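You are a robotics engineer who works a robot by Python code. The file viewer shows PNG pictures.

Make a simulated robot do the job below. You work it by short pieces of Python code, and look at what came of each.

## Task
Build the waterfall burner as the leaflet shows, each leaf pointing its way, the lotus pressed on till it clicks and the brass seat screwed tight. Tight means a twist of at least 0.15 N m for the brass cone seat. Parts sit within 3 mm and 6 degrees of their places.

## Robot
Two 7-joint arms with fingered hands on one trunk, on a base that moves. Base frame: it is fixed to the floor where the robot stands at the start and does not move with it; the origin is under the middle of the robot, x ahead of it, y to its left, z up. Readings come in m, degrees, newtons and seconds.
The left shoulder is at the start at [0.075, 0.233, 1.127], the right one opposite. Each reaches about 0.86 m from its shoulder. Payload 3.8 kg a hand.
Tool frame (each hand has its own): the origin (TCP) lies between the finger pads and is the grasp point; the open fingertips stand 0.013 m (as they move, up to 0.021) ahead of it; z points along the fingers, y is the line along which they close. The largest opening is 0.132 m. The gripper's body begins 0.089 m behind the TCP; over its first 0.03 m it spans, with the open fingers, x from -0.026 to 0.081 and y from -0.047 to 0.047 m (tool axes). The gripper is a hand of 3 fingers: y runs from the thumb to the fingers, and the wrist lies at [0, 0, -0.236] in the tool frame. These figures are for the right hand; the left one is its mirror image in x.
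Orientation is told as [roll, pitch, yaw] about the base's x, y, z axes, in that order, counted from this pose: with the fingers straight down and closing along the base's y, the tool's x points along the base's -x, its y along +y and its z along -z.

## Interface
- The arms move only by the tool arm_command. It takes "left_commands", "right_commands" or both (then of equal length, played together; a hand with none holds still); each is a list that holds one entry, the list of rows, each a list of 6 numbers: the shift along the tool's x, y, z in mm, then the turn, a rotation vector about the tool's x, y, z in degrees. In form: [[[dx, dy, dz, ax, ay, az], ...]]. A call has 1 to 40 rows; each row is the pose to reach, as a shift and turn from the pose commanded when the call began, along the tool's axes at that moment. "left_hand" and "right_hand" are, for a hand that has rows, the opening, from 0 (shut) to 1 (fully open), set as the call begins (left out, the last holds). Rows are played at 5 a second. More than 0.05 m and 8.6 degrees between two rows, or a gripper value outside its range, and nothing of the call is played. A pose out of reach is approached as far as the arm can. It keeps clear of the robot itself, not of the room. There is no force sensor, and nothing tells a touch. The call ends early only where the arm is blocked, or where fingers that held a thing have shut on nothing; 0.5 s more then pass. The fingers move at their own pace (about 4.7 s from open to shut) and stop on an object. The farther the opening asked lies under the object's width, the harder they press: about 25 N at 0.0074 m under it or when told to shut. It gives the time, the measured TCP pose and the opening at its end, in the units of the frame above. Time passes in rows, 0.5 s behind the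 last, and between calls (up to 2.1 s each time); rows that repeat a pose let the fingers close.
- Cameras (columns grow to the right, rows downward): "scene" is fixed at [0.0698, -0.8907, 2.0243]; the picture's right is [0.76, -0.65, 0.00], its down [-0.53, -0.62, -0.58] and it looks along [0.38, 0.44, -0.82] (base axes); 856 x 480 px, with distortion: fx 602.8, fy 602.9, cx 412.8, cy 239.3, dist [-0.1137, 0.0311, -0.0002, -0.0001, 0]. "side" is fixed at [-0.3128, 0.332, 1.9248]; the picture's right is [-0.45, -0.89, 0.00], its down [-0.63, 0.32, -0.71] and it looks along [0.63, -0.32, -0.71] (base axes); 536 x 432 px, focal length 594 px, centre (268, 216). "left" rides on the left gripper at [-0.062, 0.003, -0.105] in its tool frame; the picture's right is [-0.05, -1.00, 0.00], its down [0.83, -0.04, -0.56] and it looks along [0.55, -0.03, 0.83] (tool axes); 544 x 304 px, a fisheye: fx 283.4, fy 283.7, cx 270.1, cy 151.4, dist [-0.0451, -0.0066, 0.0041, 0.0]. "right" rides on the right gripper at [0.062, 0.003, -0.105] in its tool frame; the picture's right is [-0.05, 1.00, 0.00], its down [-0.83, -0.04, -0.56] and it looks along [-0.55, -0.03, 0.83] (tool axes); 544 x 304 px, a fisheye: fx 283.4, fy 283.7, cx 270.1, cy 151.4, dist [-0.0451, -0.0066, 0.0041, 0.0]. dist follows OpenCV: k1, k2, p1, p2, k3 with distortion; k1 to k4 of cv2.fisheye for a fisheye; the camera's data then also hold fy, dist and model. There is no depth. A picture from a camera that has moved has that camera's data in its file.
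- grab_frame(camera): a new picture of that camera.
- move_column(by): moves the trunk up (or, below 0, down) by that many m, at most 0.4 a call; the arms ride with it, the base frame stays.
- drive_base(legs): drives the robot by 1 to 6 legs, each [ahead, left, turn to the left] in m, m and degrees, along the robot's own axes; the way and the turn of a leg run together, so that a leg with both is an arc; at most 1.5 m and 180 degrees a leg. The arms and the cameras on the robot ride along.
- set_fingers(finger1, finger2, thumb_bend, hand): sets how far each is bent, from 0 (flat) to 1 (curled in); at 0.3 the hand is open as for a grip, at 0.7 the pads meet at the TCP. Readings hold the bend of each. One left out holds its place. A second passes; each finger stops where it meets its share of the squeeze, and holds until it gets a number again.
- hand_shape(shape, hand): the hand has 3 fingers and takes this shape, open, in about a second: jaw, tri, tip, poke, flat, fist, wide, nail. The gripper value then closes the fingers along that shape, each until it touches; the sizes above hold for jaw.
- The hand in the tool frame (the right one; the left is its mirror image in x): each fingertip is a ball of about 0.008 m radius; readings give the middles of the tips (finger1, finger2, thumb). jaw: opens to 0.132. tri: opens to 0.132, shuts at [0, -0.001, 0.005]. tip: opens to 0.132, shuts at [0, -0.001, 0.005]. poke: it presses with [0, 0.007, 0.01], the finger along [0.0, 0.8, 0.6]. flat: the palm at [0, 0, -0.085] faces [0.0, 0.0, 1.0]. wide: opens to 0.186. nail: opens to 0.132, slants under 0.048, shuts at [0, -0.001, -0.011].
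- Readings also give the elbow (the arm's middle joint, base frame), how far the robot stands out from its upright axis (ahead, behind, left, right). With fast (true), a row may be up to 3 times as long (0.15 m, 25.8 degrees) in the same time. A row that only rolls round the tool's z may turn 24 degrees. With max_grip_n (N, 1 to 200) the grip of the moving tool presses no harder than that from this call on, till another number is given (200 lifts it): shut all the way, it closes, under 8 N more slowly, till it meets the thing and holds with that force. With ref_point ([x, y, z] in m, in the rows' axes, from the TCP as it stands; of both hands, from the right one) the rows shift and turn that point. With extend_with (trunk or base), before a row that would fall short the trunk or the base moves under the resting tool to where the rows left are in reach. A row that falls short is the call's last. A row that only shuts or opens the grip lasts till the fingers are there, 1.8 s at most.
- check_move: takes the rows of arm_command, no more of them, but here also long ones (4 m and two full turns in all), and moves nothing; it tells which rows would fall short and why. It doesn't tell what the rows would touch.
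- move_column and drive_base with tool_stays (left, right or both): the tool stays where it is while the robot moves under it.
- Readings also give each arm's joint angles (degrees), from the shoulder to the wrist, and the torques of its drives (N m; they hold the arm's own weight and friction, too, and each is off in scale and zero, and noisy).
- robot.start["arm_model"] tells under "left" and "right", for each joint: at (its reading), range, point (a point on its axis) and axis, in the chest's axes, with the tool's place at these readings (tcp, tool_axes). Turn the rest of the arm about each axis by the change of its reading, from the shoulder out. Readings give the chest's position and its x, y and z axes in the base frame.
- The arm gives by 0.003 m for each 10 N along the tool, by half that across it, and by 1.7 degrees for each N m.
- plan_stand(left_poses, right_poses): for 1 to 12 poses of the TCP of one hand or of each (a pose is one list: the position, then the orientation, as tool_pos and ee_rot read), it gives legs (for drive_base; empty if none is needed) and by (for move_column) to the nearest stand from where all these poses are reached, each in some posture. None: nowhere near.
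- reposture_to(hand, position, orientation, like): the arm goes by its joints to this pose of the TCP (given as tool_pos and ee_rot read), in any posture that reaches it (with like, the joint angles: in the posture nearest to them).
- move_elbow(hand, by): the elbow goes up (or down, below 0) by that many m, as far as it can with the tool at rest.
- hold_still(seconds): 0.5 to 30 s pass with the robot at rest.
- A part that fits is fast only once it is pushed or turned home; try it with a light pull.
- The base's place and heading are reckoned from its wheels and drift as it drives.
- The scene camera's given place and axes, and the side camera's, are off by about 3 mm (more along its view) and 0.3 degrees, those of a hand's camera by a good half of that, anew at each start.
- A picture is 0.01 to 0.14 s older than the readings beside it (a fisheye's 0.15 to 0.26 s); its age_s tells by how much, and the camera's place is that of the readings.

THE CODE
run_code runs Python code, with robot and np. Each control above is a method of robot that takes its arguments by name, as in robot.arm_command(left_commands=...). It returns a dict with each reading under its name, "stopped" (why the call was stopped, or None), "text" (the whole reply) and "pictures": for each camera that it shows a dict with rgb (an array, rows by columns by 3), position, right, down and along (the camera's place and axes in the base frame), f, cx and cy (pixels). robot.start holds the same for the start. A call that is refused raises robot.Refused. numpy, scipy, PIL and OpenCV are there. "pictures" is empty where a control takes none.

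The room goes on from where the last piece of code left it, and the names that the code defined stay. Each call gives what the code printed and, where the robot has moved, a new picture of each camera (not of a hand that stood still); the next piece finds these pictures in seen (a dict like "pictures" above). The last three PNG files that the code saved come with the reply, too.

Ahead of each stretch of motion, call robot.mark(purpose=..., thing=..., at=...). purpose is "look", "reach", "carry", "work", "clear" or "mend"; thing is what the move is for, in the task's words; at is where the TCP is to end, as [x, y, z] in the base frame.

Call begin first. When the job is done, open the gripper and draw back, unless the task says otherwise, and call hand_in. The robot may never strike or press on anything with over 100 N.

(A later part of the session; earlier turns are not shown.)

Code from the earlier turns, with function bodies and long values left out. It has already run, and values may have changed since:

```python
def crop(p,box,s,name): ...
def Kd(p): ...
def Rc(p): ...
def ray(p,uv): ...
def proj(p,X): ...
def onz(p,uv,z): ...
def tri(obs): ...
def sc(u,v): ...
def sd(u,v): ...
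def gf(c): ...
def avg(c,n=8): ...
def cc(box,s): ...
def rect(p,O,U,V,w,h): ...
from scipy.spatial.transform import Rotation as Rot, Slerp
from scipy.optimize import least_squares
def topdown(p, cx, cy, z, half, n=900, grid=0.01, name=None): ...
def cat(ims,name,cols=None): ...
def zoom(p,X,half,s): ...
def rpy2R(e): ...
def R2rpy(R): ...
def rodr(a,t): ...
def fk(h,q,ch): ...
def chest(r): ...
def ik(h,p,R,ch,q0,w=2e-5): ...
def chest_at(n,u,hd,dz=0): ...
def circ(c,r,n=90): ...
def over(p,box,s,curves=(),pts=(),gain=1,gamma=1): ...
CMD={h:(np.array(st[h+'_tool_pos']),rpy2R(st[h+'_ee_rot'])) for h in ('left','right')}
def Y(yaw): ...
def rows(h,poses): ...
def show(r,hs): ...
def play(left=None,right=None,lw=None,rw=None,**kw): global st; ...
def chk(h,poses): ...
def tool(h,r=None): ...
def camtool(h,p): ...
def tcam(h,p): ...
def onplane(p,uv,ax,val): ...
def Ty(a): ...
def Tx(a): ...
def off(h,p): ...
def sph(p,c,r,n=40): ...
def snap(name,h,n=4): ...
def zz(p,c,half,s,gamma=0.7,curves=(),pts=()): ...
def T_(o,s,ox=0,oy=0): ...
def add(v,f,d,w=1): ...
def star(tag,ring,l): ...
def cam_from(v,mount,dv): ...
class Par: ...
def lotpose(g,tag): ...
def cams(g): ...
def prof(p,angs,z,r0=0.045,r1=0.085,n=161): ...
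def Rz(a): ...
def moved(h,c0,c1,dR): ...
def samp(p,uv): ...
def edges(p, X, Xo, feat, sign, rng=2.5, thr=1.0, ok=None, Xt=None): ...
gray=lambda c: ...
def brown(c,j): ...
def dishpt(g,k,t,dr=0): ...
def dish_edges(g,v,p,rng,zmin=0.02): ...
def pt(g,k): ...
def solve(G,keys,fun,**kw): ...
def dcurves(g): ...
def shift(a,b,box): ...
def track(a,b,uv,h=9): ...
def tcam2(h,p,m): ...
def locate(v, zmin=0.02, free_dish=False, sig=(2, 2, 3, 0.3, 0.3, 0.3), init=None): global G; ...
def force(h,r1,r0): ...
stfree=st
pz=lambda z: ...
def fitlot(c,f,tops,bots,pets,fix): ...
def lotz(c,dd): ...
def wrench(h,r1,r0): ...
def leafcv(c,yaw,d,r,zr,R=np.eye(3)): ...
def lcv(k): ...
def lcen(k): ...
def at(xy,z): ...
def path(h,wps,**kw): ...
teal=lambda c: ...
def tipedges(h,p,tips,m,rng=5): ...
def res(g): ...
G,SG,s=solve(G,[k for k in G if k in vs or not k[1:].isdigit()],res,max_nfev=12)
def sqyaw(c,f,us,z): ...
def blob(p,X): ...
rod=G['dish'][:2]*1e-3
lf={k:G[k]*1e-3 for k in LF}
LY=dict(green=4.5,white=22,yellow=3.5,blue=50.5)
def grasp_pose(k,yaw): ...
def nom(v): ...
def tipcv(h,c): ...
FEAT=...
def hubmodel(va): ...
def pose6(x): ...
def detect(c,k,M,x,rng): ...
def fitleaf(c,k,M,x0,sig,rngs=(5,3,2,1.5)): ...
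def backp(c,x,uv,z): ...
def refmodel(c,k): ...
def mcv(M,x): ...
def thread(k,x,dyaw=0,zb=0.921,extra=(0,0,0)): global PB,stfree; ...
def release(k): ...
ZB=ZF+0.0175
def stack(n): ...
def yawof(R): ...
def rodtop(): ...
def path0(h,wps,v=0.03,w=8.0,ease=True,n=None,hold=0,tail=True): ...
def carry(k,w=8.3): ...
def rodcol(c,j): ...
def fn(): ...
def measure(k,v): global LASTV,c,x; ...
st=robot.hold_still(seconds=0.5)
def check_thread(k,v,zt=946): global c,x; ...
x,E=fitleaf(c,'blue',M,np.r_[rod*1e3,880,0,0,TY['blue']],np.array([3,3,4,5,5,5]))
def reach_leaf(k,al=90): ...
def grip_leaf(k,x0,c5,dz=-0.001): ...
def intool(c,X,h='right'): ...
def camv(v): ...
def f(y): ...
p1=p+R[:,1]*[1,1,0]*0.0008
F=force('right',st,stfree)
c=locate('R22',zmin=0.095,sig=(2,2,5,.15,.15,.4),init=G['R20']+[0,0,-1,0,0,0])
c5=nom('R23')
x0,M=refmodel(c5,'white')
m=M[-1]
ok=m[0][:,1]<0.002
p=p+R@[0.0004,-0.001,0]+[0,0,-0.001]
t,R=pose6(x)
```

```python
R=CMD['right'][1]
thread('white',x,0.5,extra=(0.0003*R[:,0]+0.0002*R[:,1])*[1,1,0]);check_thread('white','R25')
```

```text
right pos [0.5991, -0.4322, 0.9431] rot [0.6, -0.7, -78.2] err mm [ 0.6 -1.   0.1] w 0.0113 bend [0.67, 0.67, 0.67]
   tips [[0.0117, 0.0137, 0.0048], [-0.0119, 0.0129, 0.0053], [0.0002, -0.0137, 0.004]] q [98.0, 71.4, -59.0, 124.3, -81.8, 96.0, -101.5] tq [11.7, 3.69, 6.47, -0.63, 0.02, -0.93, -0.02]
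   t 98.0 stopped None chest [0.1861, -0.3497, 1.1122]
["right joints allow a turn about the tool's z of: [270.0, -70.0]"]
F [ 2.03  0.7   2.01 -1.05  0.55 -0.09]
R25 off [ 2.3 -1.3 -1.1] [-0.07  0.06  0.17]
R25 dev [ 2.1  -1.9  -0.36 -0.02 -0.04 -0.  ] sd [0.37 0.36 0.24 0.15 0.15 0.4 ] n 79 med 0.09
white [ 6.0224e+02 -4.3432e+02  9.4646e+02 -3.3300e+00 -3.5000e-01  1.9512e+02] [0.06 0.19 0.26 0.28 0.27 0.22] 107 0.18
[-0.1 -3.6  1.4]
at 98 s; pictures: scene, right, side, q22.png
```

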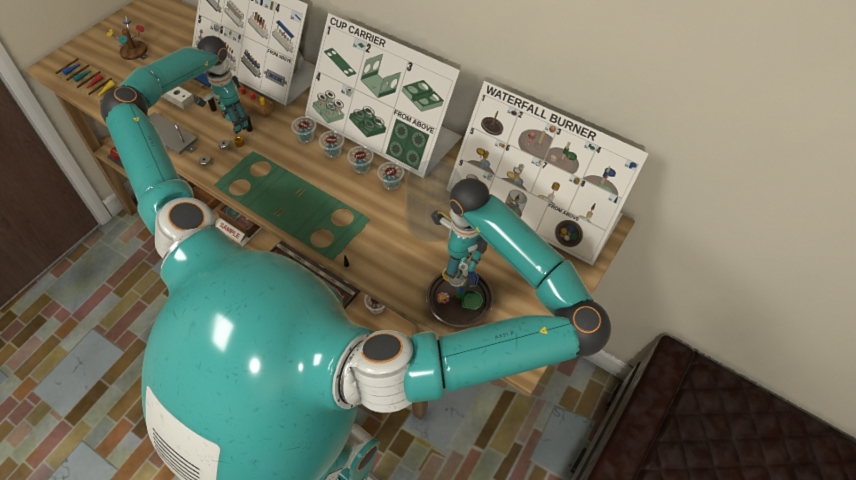

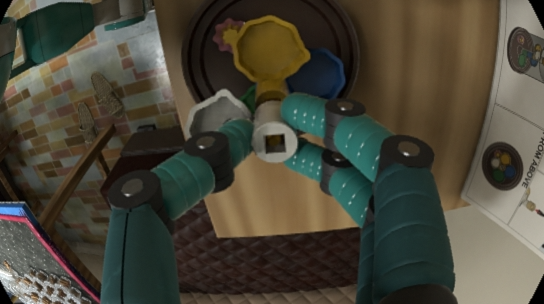

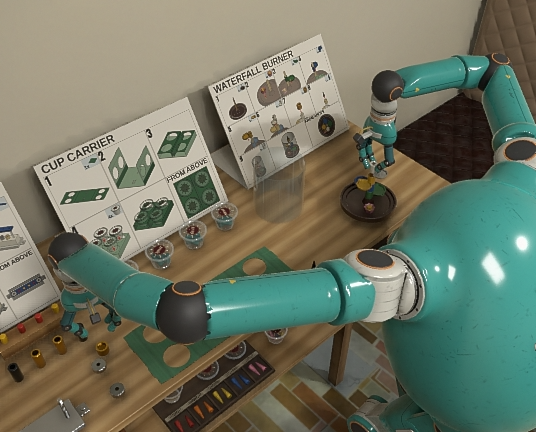

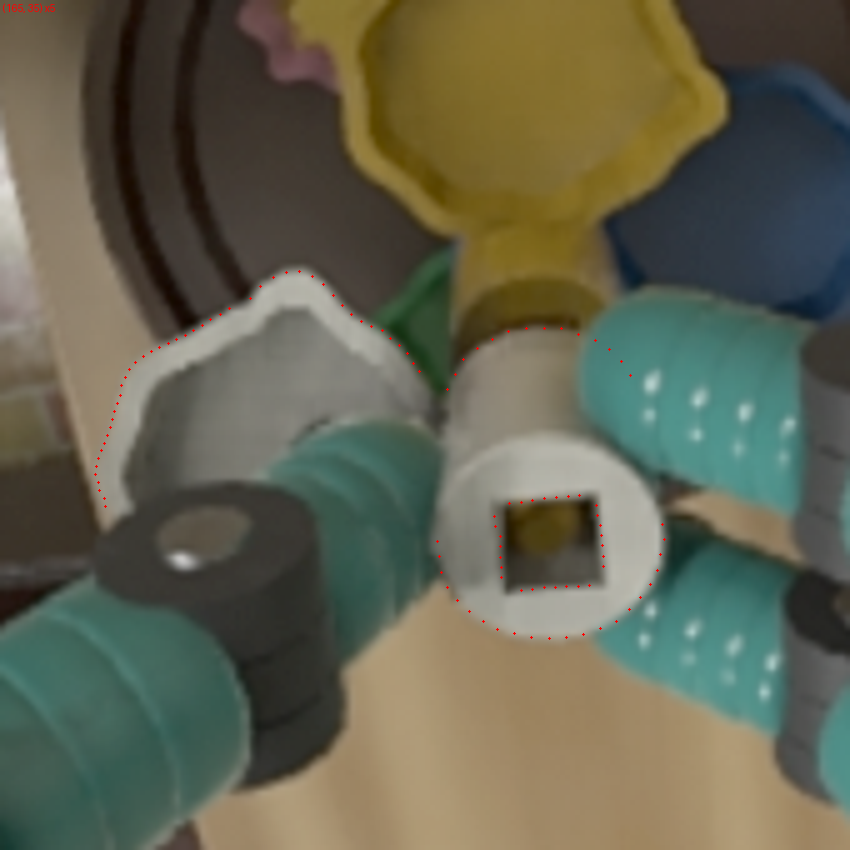

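```python
p,R=CMD['right'];p1=p+[-0.0002,-0.0009,0];p=p1+[0,0,-0.0162]
robot.mark(purpose='carry',thing='white leaf',at=p.tolist())
play(right=path('right',[(p1-[0,0,0.002],R,0.003),(p,R)],v=0.005));F=force('right',st,stfree);print('F',F)
assert abs(F[2])<8
p,R=CMD['right'];park=np.array([0.6,-0.70,1.0])
robot.mark(purpose='clear',thing='white leaf',at=park.tolist())
play(right=[(p,R),(p+[0,0,0.0002],R)]+path('right',[(at(p,0.963),R,0.015),(at(p,0.99)+[0,-0.045,0],R,0.03),(park,Y(270))],v=0.042),rw=0.032)
D=avg('side',4);S=avg('scene',4)
cat([over(S,(420,245,505,335),9,gamma=0.8),over(D,(335,150,405,230),10,gamma=0.8)],fn())
snap('L16','left');cL=nom('L16');zz(cL,(277,77),32,12,0.8).save(fn())
```

```text
right pos [0.5985, -0.4325, 0.9287] rot [0.7, -0.6, -78.1] err mm [ 0.2 -0.4  1.9] w 0.0115 bend [0.67, 0.67, 0.67]
   tips [[0.012, 0.0132, 0.005], [-0.0119, 0.0129, 0.0053], [0.0007, -0.013, 0.0038]] q [96.2, 71.3, -59.6, 125.1, -83.8, 94.6, -101.4] tq [9.73, 3.47, 5.06, -0.71, -0.13, -0.97, -0.05]
   t 99.5 stopped None chest [0.1858, -0.3497, 1.1123]
["right joints allow a turn about the tool's z of: [270.0, -70.0]"]
F [-0.8 -3.8  6.8]
right pos [0.5992, -0.7014, 1.002] rot [0.0, 0.2, -90.0] err mm [-0.8 -1.4  2. ] w 0.032 bend [0.6, 0.61, 0.6]
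   tips [[0.0121, 0.0239, 0.0054], [-0.0119, 0.025, 0.0042], [0.0001, -0.0255, 0.0036]] q [87.9, 122.6, -59.5, 120.1, -65.9, 87.3, -142.9] tq [4.34, 5.12, 6.2, -2.09, -0.08, -0.03, 0.04]
   t 103.6 stopped None chest [0.1861, -0.3493, 1.1122]
["right joints allow a turn about the tool's z of: [330.0, -30.0]"]
L16 off [-1.4 -0.1  1.4] [ 0.02  0.26 -0.12]
at 104 s; pictures: scene, right, side, q23.png, q24.png
```

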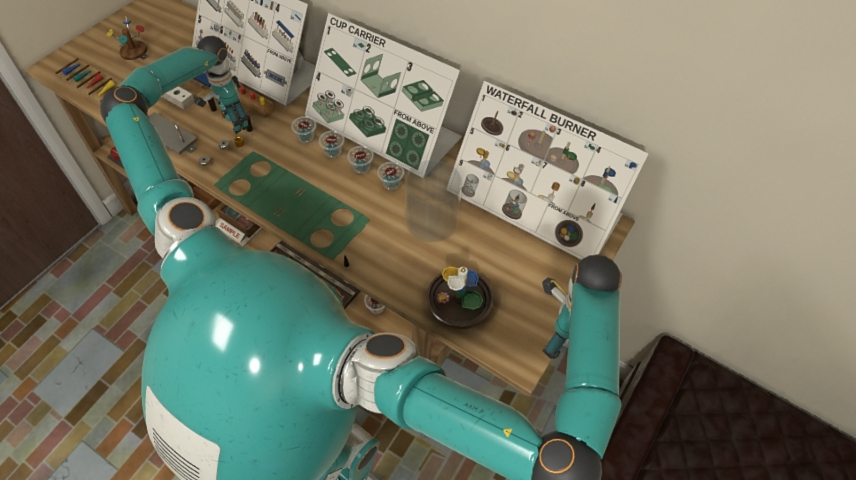

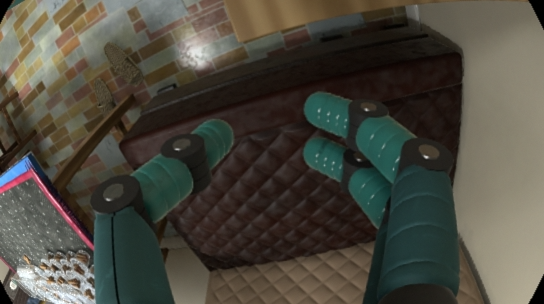

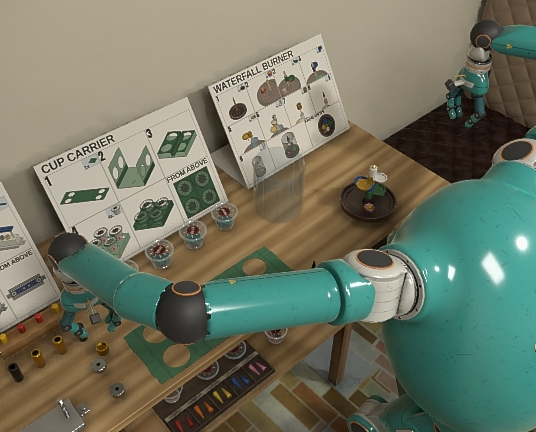

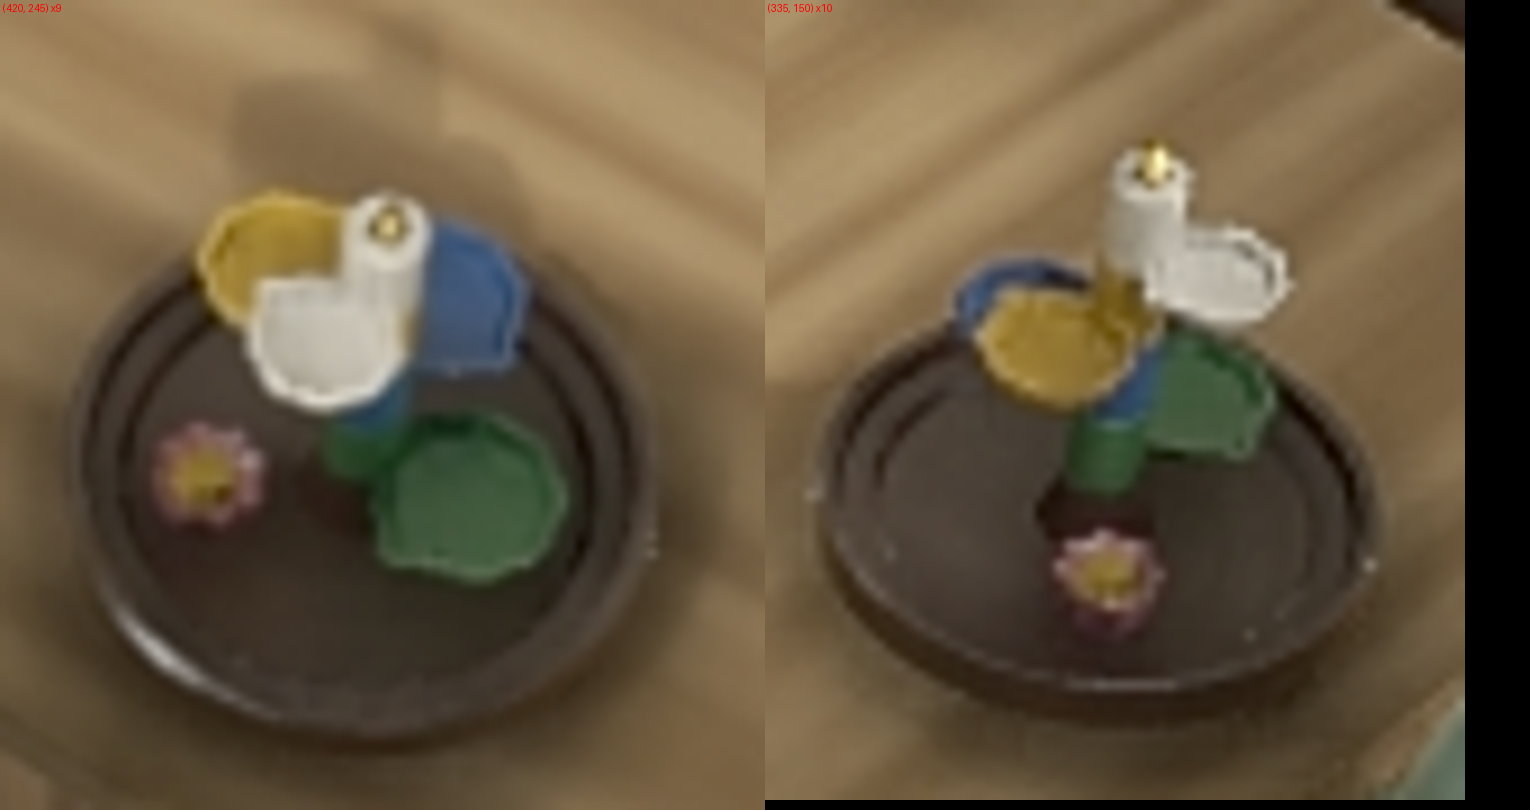

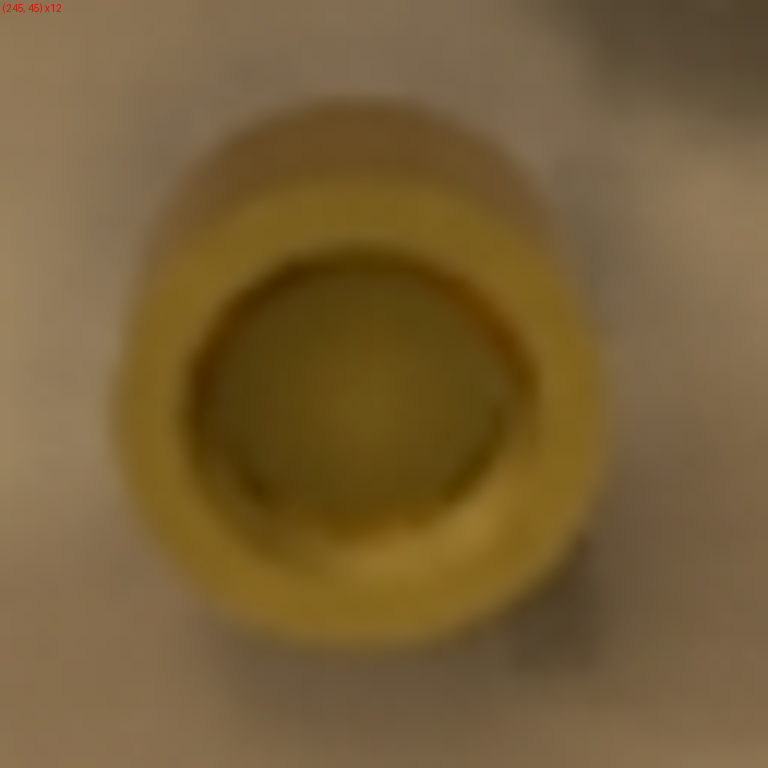

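```python
def circfit(c,uvs,z):
    X=np.array([onz(c,u,z) for u in uvs])[:,:2];s=least_squares(lambda y:np.linalg.norm(X-y[:2],axis=1)-y[2],np.r_[X.mean(0),0.01]);return (s.x*1e3).round(2)
f=T_((245,45),12)
top=[f(*u) for u in [(110,415),(610,410),(360,652),(360,180),(185,585),(540,580),(180,255),(540,250)]];inn=[f(*u) for u in [(180,415),(540,405),(360,245),(360,585),(228,295),(490,292)]]
for z in (0.818,0.820,0.822,0.824):
    a=circfit(cL,top,z);print(z,a,circfit(cL,inn,z),[np.round(np.linalg.norm(onz(cL,f(*u),0.7998)[:2]*1e3-a[:2]),2) for u in [(360,97),(215,158),(505,158)]])
for n,u,z in [('nut',(312,20),0.815),('black',(321,175),0.841)]:print(n,onz(cL,u,z).round(4))
```

```text
0.818 [477.65 336.03  13.2 ] [477.39 335.99   9.55] [np.float64(13.36), np.float64(12.59), np.float64(12.88)]
0.82 [476.96 335.96  13.05] [476.7  335.91   9.43] [np.float64(12.67), np.float64(12.04), np.float64(12.39)]
0.822 [476.27 335.89  12.89] [476.01 335.84   9.32] [np.float64(11.98), np.float64(11.5), np.float64(11.91)]
0.824 [475.57 335.82  12.73] [475.32 335.77   9.21] [np.float64(11.28), np.float64(10.98), np.float64(11.45)]
nut [0.4378 0.3564 0.815 ]
black [0.5337 0.3701 0.841 ]
at 104 s; pictures: none, as the robot has not moved
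```

```python
Rg=Y(180);pg=np.array([0.4766,0.3359,0.8115])-Rg@[0,0.0015,0.0047]
robot.mark(purpose='reach',thing='brass cone seat',at=pg.tolist())
play(left=path('left',[(pg+[0,0,0.025],Rg,0.018),(pg,Rg,0.009)],tail=2));
snap('L17','left');cL2=nom('L17');zz(cL2,(270,128),75,7,0.8,tipcv('left',cL2)+[circ([0.4766,0.3359,0.821],0.013,40),circ([0.4766,0.3359,0.7998],0.012,40)]).save(fn())
```

```text
left pos [0.4764, 0.3401, 0.8155] rot [0.0, -0.2, 179.9] err mm [-0.2  2.7 -0.7] w 0.0389 bend [0.59, 0.59, 0.58]
   tips [[-0.0114, 0.0268, 0.0055], [0.0122, 0.0269, 0.0053], [-0.0004, -0.0276, 0.0043]] q [91.5, 93.2, -95.2, 68.9, -68.1, 67.1, 67.2] tq [9.4, 6.98, 5.67, -3.0, 0.02, 0.02, 0.06]
   t 105.8 stopped None chest [0.1861, -0.3493, 1.1122]
["left joints allow a turn about the tool's z of: [240.0, -100.0]"]
L17 off [-1.7  2.   0.9] [ 0.03  0.32 -0.14]
at 106 s; pictures: scene, left, side, q25.png
```

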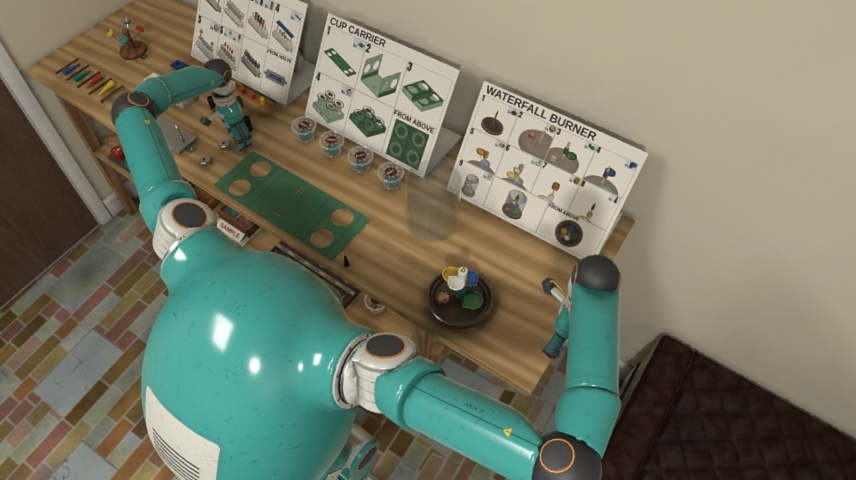

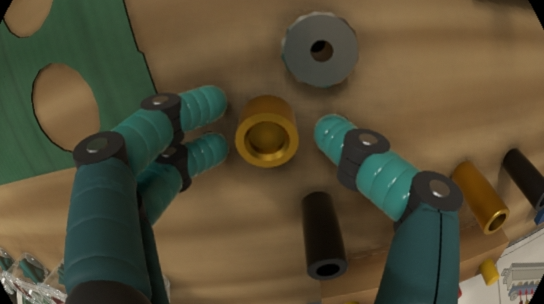

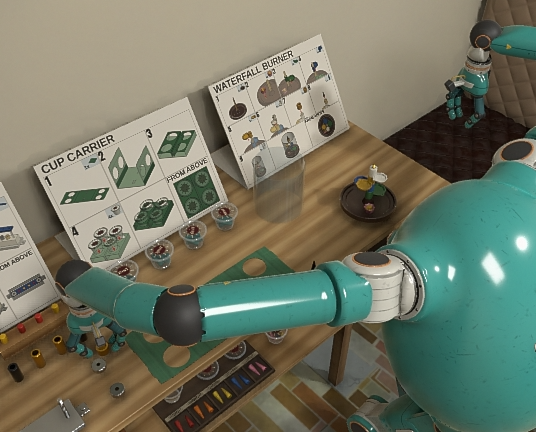

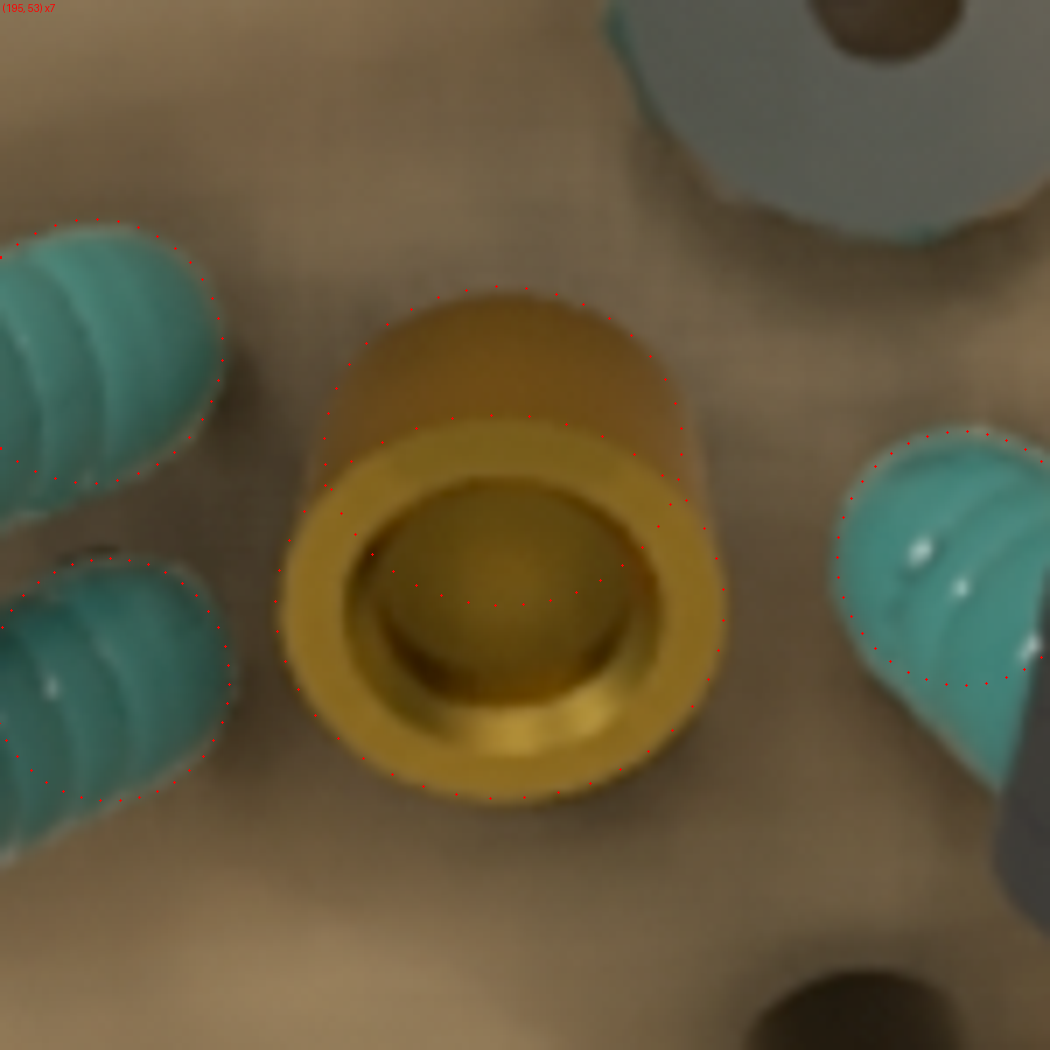

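```python
FEAT['seat']=lambda c:1.5*(c[...,0]-1.6*c[...,2])
SH=0.021
def seatmodel(va):
    cr=lambda t,r,z:np.c_[r*np.cos(t),r*np.sin(t),z+0*t];M=[]
    t=va+np.radians(np.linspace(90,270,28));M.append((cr(t,.013,0),cr(t,.014,0),cr(t+.02,.013,0),'top'))
    t=va+np.radians(np.linspace(-100,100,24));M.append((cr(t,.0094,0),cr(t,.011,0),cr(t+.02,.0094,0),'hole'))
    t=va+np.radians(np.linspace(-65,65,22));M.append((cr(t,.0117,-SH),cr(t,.013,-SH),cr(t+.02,.0117,-SH),'bot'))
    return M
xs0,E=fitleaf(cL2,'seat',seatmodel(0),np.array([476.6,335.9,821,0,0,180]),np.array([3,3,.01,.001,.001,.001]))
MS=[]
for X,Xo,Xt,kind,uv,n in E:
    d=backp(cL2,xs0,uv,X[0,2])-X;MS.append((X+d,Xo+d,Xt+d,kind))
p,R=CMD['left'];p=p+R@[0,0.0004,0]
robot.mark(purpose='reach',thing='brass cone seat',at=p.tolist())
play(left=[(p,R)]*5,lw=0,max_grip_n=25)
assert 0.012<st['left_width']<0.03
tg=moved('left',xs0[:3]*1e-3-[0,0,SH],at(rod,0.973),Rz(-3))
robot.mark(purpose='carry',thing='brass cone seat',at=tg[0].tolist())
play(left=path('left',[(p+[0,-0.002,0.035],R,0.016),([0.483,0.22,0.93],R),([0.535,-0.24,0.99],Y(178)),(tg[0],tg[1],0.04)],v=0.044,tail=2))
def measure_seat(v,zt=994,yaw=None,sigz=2,show=True):
    global x,c
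    snap(v,'left');c=locate(v,zmin=0.112,sig=(2,2,sigz,.1,.1,.4));yaw=yawof(CMD['left'][1])
    x,E=fitleaf(c,'seat',MS,np.r_[rod*1e3,zt+G[v][2],0,0,yaw],np.array([3,3,1,5,5,.001]))
    t,R=pose6(x);print('bottom',((t-SH*R[:,2])*1e3).round(2),'rod',(rod*1e3).round(2),'in tool',(intool(c,t,'left')*1e3).round(2))
    if show: zz(c,(270,110),85,6,0.7,mcv(MS,x)+dcurves(G)[:4]+[circ(at(rod,ZB+0.1),0.01,30)],pts=[at(rod,0.9435)]).save(fn())
print('on table',(intool(cL2,xs0[:3]*1e-3,'left')*1e3).round(2))
measure_seat('L18')
```

```text
seat [476.65 336.08 821.     0.     0.   180.  ] [0.04 0.04 0.01 0.   0.   0.  ] 79 0.33
left pos [0.4763, 0.3401, 0.8156] rot [0.0, -0.2, 179.9] err mm [-0.3  3.1 -0.6] w 0.0167 bend [0.65, 0.65, 0.65]
   tips [[-0.0121, 0.0162, 0.0048], [0.0121, 0.0163, 0.0054], [-0.0001, -0.0155, 0.0046]] q [91.5, 93.2, -95.2, 68.9, -68.1, 67.1, 67.2] tq [9.82, 7.12, 5.49, -2.75, 0.02, -0.05, 0.08]
   t 108.5 stopped None chest [0.1861, -0.3493, 1.1122]
["left joints allow a turn about the tool's z of: [240.0, -100.0]"]
left pos [0.6016, -0.4315, 0.9889] rot [-0.2, 0.1, 177.0] err mm [-0.4  2.7 -0.3] w 0.0167 bend [0.66, 0.66, 0.65]
   tips [[-0.0121, 0.0162, 0.0048], [0.0121, 0.0163, 0.0054], [-0.0001, -0.0155, 0.0046]] q [134.6, 12.5, -82.4, 69.7, -68.4, 86.9, 157.7] tq [15.18, 6.62, 6.09, -2.71, -0.1, -0.21, 0.12]
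   t 114.4 stopped None chest [0.1861, -0.3493, 1.1123]
["left joints allow a turn about the tool's z of: [330.0, -50.0]"]
on table [ 0.05  1.31 -4.79]
L18 off [ 0.4  0.6 -0.7] [ 0.14 -0.07  0.05]
L18 dev [ 0.42  0.42  0.21  0.02 -0.01  0.  ] sd [0.34 0.33 0.21 0.1  0.1  0.4 ] n 93 med 0.08
seat [ 6.0157e+02 -4.3533e+02  9.9420e+02  8.9000e-01  9.7000e-01  1.7700e+02] [0.1  0.03 0.17 0.28 0.22 0.  ] 70 0.13
bottom [ 601.22 -435.    973.21] rod [ 602.04 -435.13] in tool [-0.8   1.57 -4.79]
at 114 s; pictures: scene, left, side, q26.png
```

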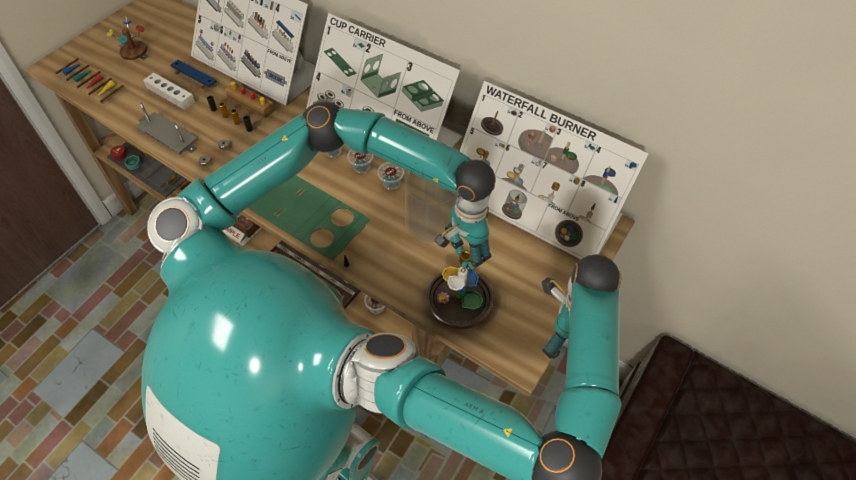

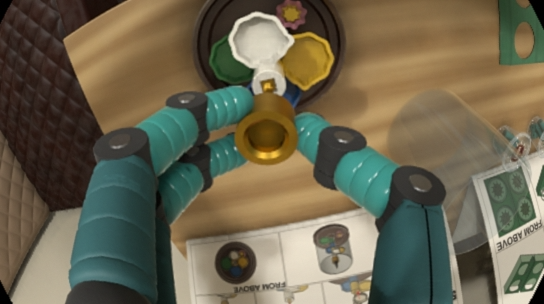

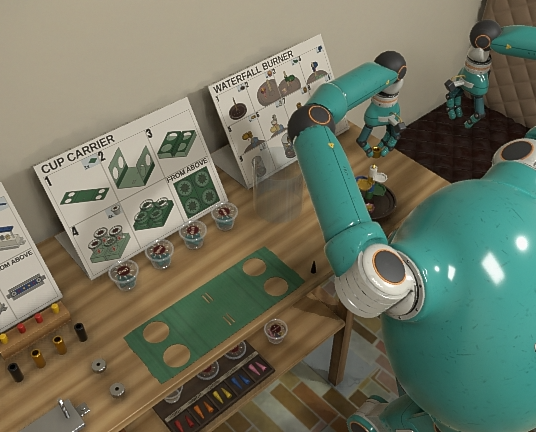

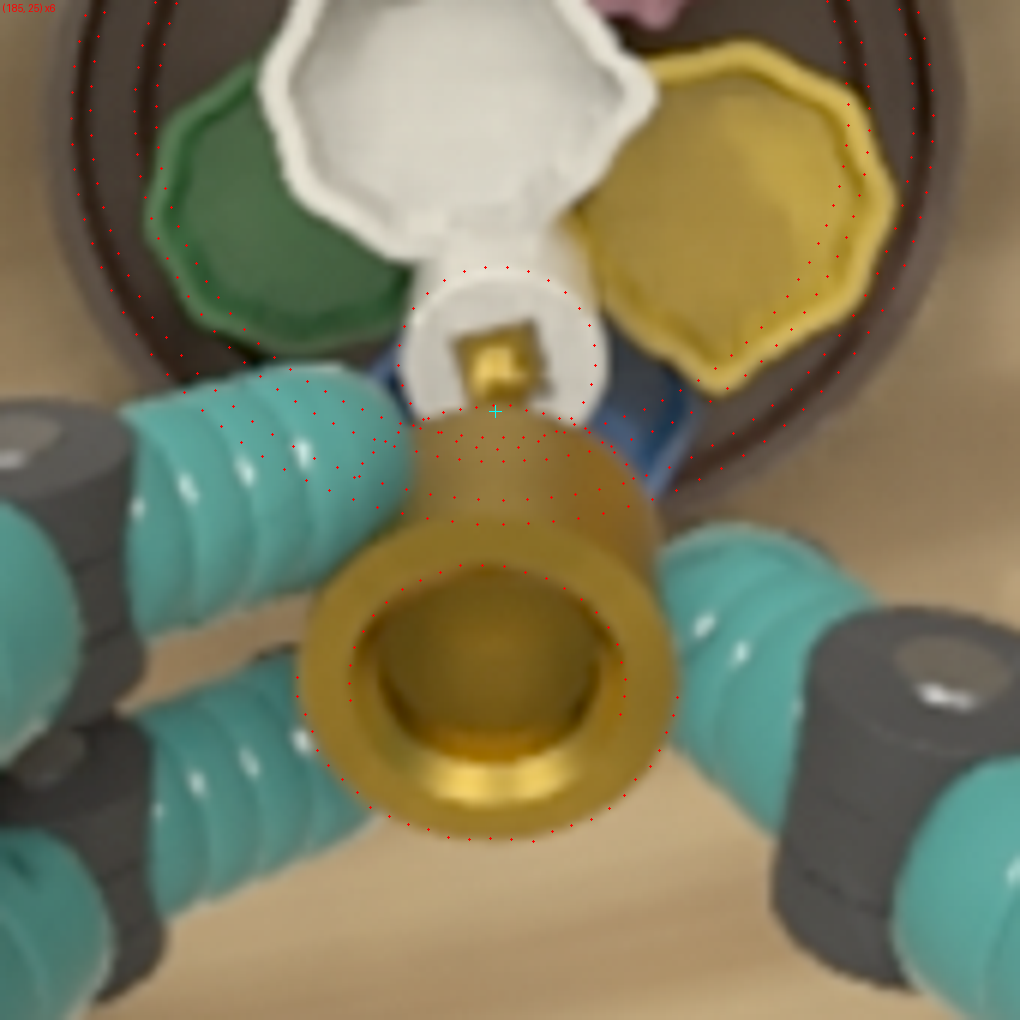

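```python
stfree=st;t,R=pose6(x);bot=t-SH*R[:,2];dvL=G['L18'][:3]*1e-3
dR=Rot.from_rotvec([-0.7*x[3],-0.7*x[4],0],degrees=True).as_matrix()
ax=at(rod,0)-dvL+[0.0001,0,0]
pS,RS=moved('left',bot-dvL,ax,dR)
def SP(z,a=0): return ax+Rz(a)@(pS-ax)+[0,0,z],Rz(a)@RS
robot.mark(purpose='carry',thing='brass cone seat',at=SP(0.9375,8)[0].tolist())
play(left=path('left',[SP(0.95,8)+(0.008,),SP(0.9375,8)+(0.003,)]));print(force('left',st,stfree),wrench('left',st,stfree))
measure_seat('L19',958.5,sigz=8)
```

```text
left pos [0.6024, -0.4328, 0.9583] rot [0.6, 0.8, -174.8] err mm [-0.2  1.2  4.8] w 0.0172 bend [0.66, 0.66, 0.65]
   tips [[-0.0125, 0.0145, 0.0054], [0.0115, 0.0155, 0.0051], [-0.0001, -0.0155, 0.0046]] q [132.7, 12.2, -84.9, 72.2, -70.1, 82.5, 167.3] tq [10.88, 3.11, 2.54, -1.39, -0.02, -0.22, 0.08]
   t 116.7 stopped None chest [0.1859, -0.3497, 1.1121]
["left joints allow a turn about the tool's z of: [340.0, -40.0]"]
[ 0.1  0.3 12.6] [-1.25  2.61 12.39 -0.57 -0.33  0.03]
L19 off [-1.4 -0.9  5.3] [-0.05 -0.1   0.15]
L19 dev [ 0.19 -2.43  5.32 -0.01 -0.01  0.  ] sd [0.3  0.28 0.3  0.1  0.1  0.4 ] n 65 med 0.1
seat [ 6.0198e+02 -4.3807e+02  9.6513e+02  1.0800e+00  6.8000e-01  1.8500e+02] [0.1  0.03 0.17 0.3  0.19 0.  ] 74 0.17
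bottom [ 601.73 -437.67  944.14] rod [ 602.04 -435.13] in tool [-0.83  1.6  -6.31]
at 117 s; pictures: scene, left, side, q27.png
```

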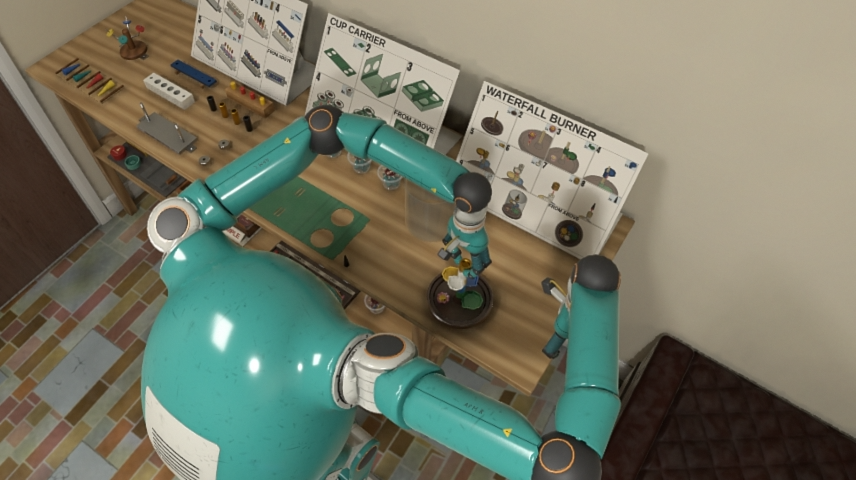

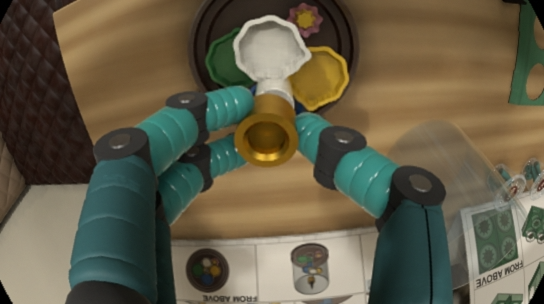

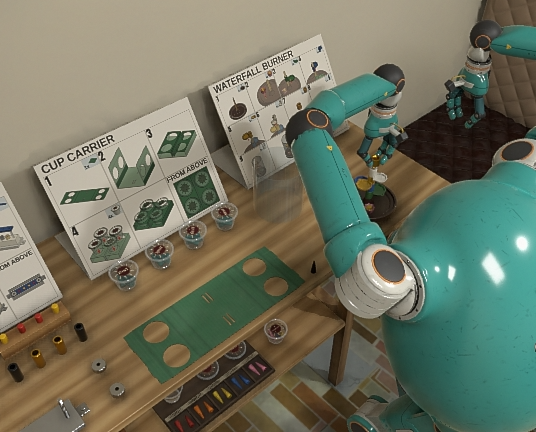

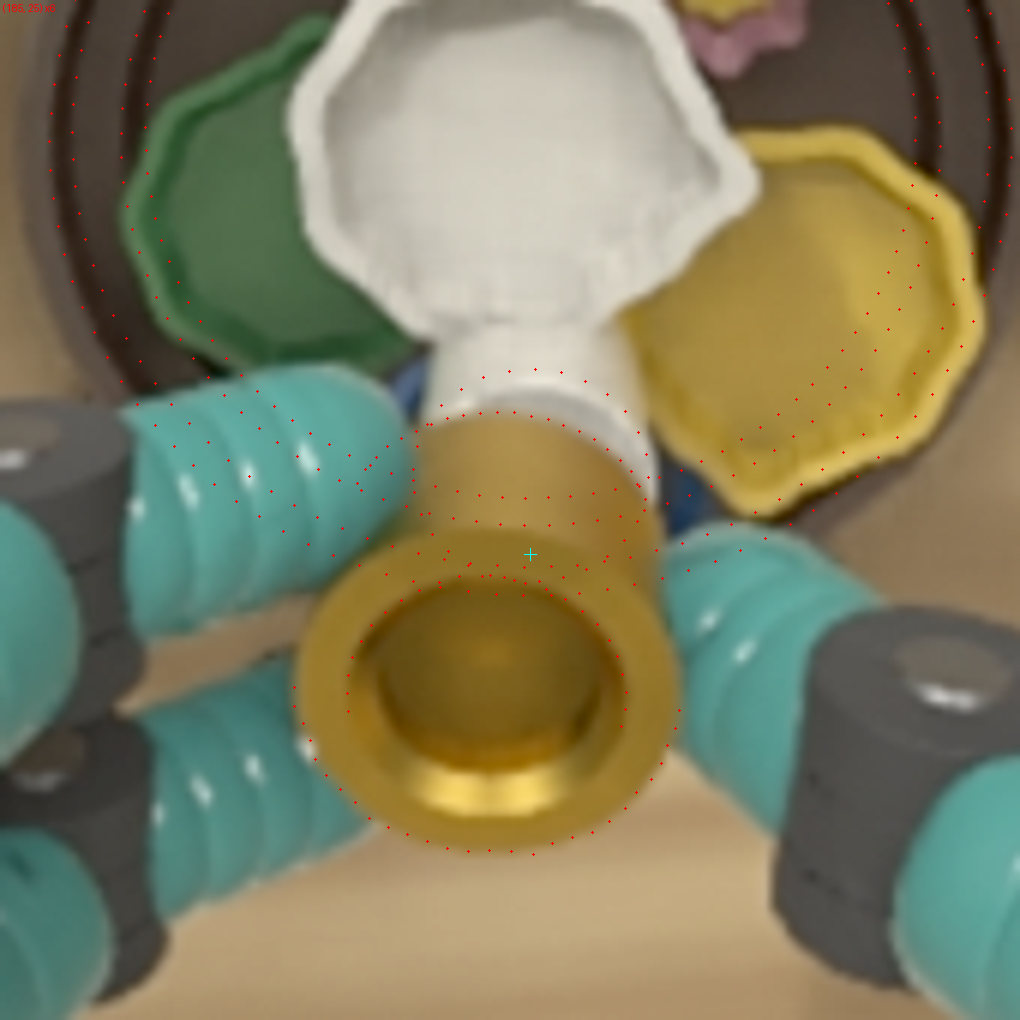

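```python
pa=SP(0.9455,8)
sh=np.array([0.0003,0.0024,0]);ax=ax+sh;pS=pS+sh
robot.mark(purpose='mend',thing='brass cone seat',at=SP(0.9465,8)[0].tolist())
play(left=path('left',[pa+(0.004,),SP(0.9465,8)+(0.002,)],ease=False,tail=2));print(force('left',st,stfree))
measure_seat('L20',967.5,sigz=8)
```

```text
left pos [0.6024, -0.4311, 0.9612] rot [0.4, 0.8, -175.0] err mm [-0.5  0.5 -1.3] w 0.0165 bend [0.66, 0.66, 0.65]
   tips [[-0.0125, 0.0145, 0.0054], [0.0115, 0.0155, 0.0051], [-0.0004, -0.0169, 0.0047]] q [132.9, 12.7, -84.8, 72.5, -69.8, 82.9, 167.2] tq [15.61, 6.09, 6.21, -2.88, -0.03, -0.1, 0.09]
   t 118.0 stopped None chest [0.1866, -0.3486, 1.1128]
["left joints allow a turn about the tool's z of: [340.0, -40.0]"]
[ 0.4 -0.3 -0.6]
L20 off [-2.1 -0.3 -1.4] [0.27 0.14 0.09]
L20 dev [-0.59 -2.   -0.66  0.01 -0.   -0.  ] sd [0.3  0.28 0.27 0.1  0.1  0.4 ] n 65 med 0.09
seat [ 6.0109e+02 -4.3496e+02  9.6684e+02 -2.7000e-01 -7.4000e-01  1.8500e+02] [0.1  0.03 0.16 0.28 0.18 0.  ] 75 0.11
bottom [ 601.36 -435.06  945.84] rod [ 602.04 -435.13] in tool [-1.23  1.27 -5.  ]
at 118 s; pictures: scene, side, q28.png
```

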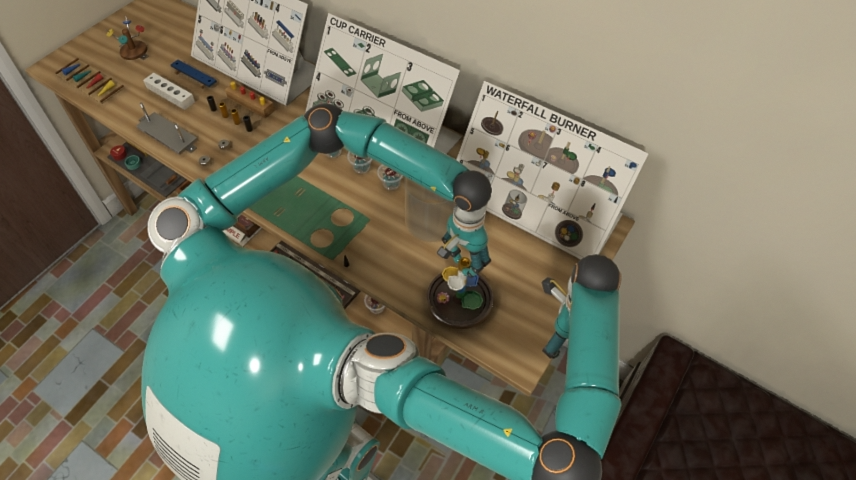

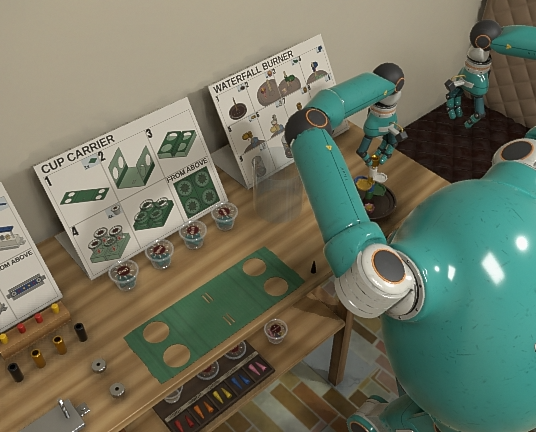

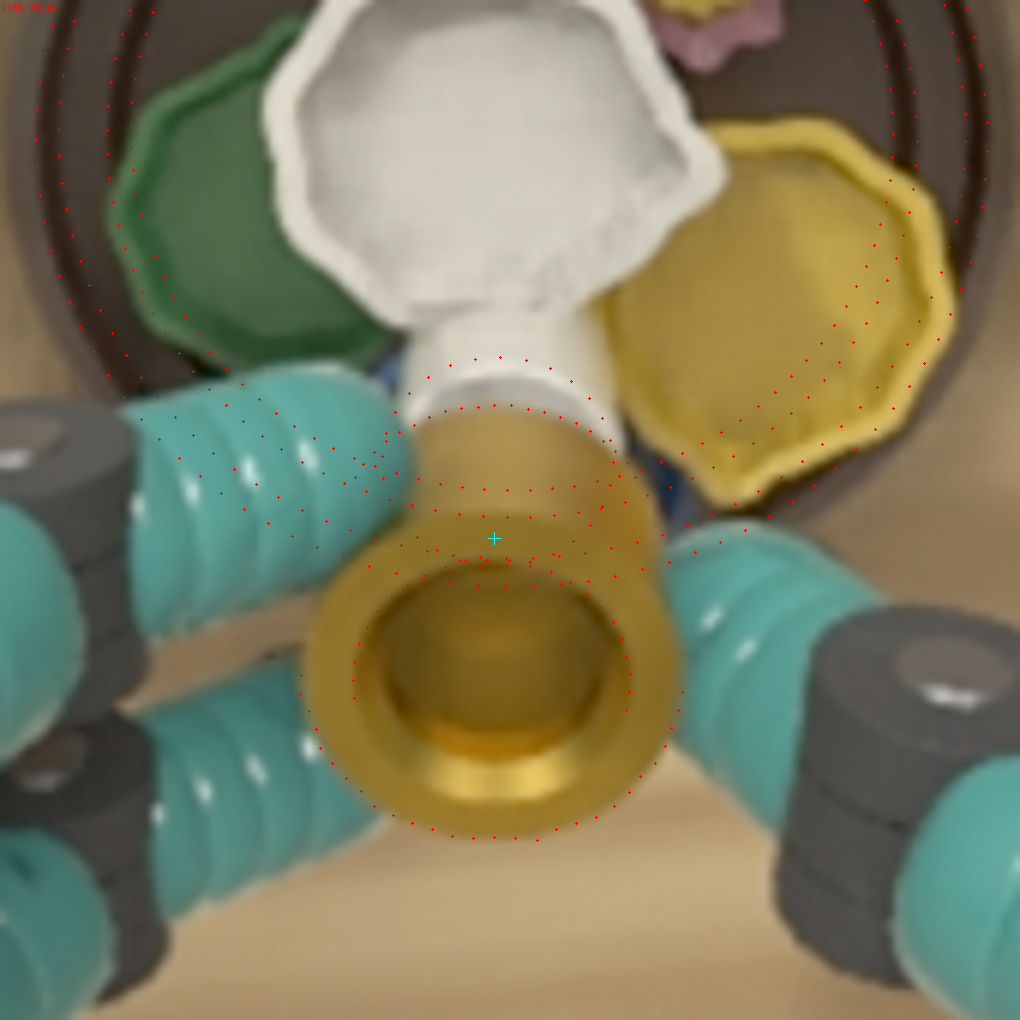

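```python
stfree=st;sh=np.array([0.0004,0.0001,0]);ax=ax+sh;pS=pS+sh
robot.mark(purpose='carry',thing='brass cone seat',at=SP(0.939,8)[0].tolist())
play(left=path('left',[SP(0.939,8)+(0.002,)],ease=False,tail=2));print(force('left',st,stfree))
measure_seat('L21',960,sigz=8,show=False)
```

```text
left pos [0.602, -0.43, 0.9539] rot [0.4, 0.7, -175.1] err mm [-1.3  1.5 -1.1] w 0.0162 bend [0.65, 0.66, 0.65]
   tips [[-0.0116, 0.0166, 0.004], [0.0115, 0.0155, 0.0051], [-0.0004, -0.0157, 0.004]] q [132.3, 12.6, -85.2, 72.9, -70.2, 82.3, 167.2] tq [15.39, 7.65, 5.36, -3.66, -0.8, 0.34, 0.09]
   t 119.3 stopped None chest [0.1864, -0.3489, 1.1128]
["left joints allow a turn about the tool's z of: [340.0, -40.0]"]
[-2.5 -2.7 -0.1]
L21 off [-1.1  0.9 -1.2] [0.22 0.19 0.07]
L21 dev [-1.47 -1.68 -0.6  -0.01  0.    0.  ] sd [0.28 0.08 0.26 0.04 0.1  0.4 ] n 91 med 0.08
seat [ 6.0058e+02 -4.3471e+02  9.5922e+02 -1.3300e+00  1.8000e-01  1.8500e+02] [0.1  0.03 0.16 0.31 0.19 0.  ] 75 0.13
bottom [ 600.51 -435.2   938.23] rod [ 602.04 -435.13] in tool [-1.29  1.44 -4.83]
at 119 s; pictures: scene, left, side
```

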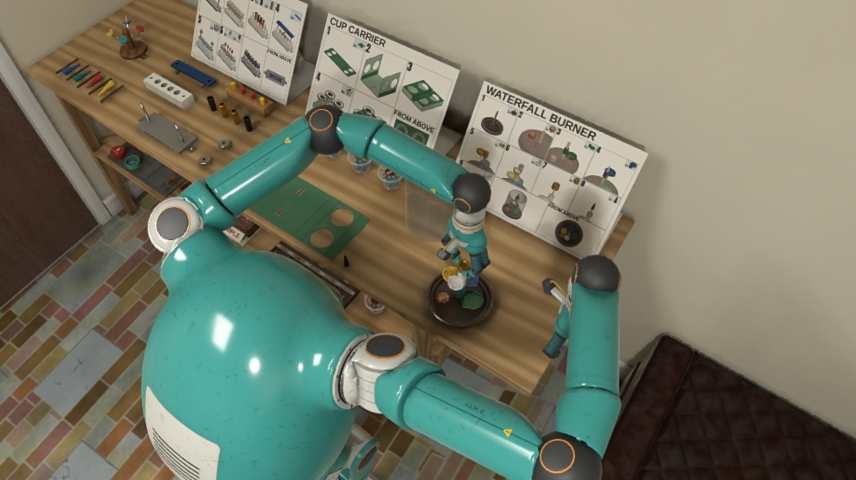

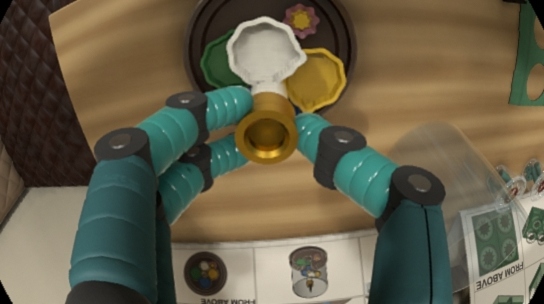

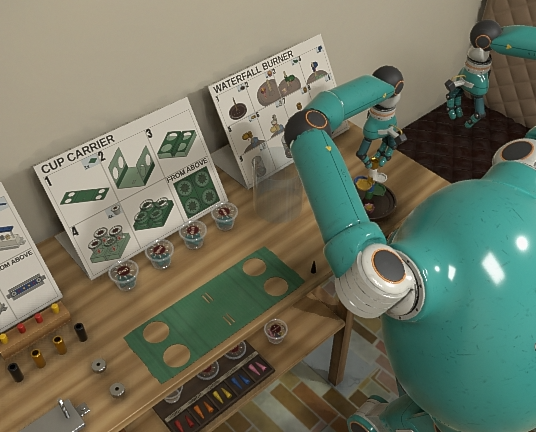

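```python
axc=np.array([0.6027,-0.4333,0]);SO=np.array([0,0.00145,0.005])
def SP(z,yaw): return axc+[0,0,z+0.011]-Y(yaw)@SO,Y(yaw)
print(SP(0.939,185)[0],CMD['left'][0])
robot.mark(purpose='carry',thing='brass cone seat',at=SP(0.935,185)[0].tolist())
play(left=path('left',[SP(0.935,185)+(0.002,)],ease=False,tail=2));print(force('left',st,stfree))
measure_seat('L22',956,sigz=8,show=False)
```

```text
[ 0.60257362 -0.43185552  0.955     ] [ 0.60326657 -0.43152607  0.9549919 ]
left pos [0.6013, -0.4305, 0.9525] rot [-0.1, 0.0, -175.0] err mm [-1.3  1.4  1.5] w 0.0162 bend [0.66, 0.66, 0.65]
   tips [[-0.0116, 0.0166, 0.004], [0.0115, 0.0155, 0.0051], [-0.0004, -0.0157, 0.004]] q [132.2, 11.9, -85.2, 71.5, -69.8, 83.1, 166.5] tq [12.76, 5.54, 3.74, -2.3, -0.38, 0.08, 0.06]
   t 120.4 stopped None chest [0.1861, -0.3487, 1.1129]
["left joints allow a turn about the tool's z of: [340.0, -40.0]"]
[-1.1 -1.2  7.2]
L22 off [-1.   0.1  3.5] [0.18 0.15 0.02]
L22 dev [-0.32 -2.17  2.63 -0.01 -0.    0.  ] sd [0.28 0.27 0.27 0.1  0.1  0.4 ] n 70 med 0.1
seat [ 6.0105e+02 -4.3548e+02  9.5904e+02 -4.8000e-01  2.4000e-01  1.8500e+02] [0.1  0.03 0.17 0.3  0.18 0.  ] 76 0.13
bottom [ 600.97 -435.66  938.04] rod [ 602.04 -435.13] in tool [-1.32  1.34 -5.41]
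at 120 s; pictures: scene, side
```

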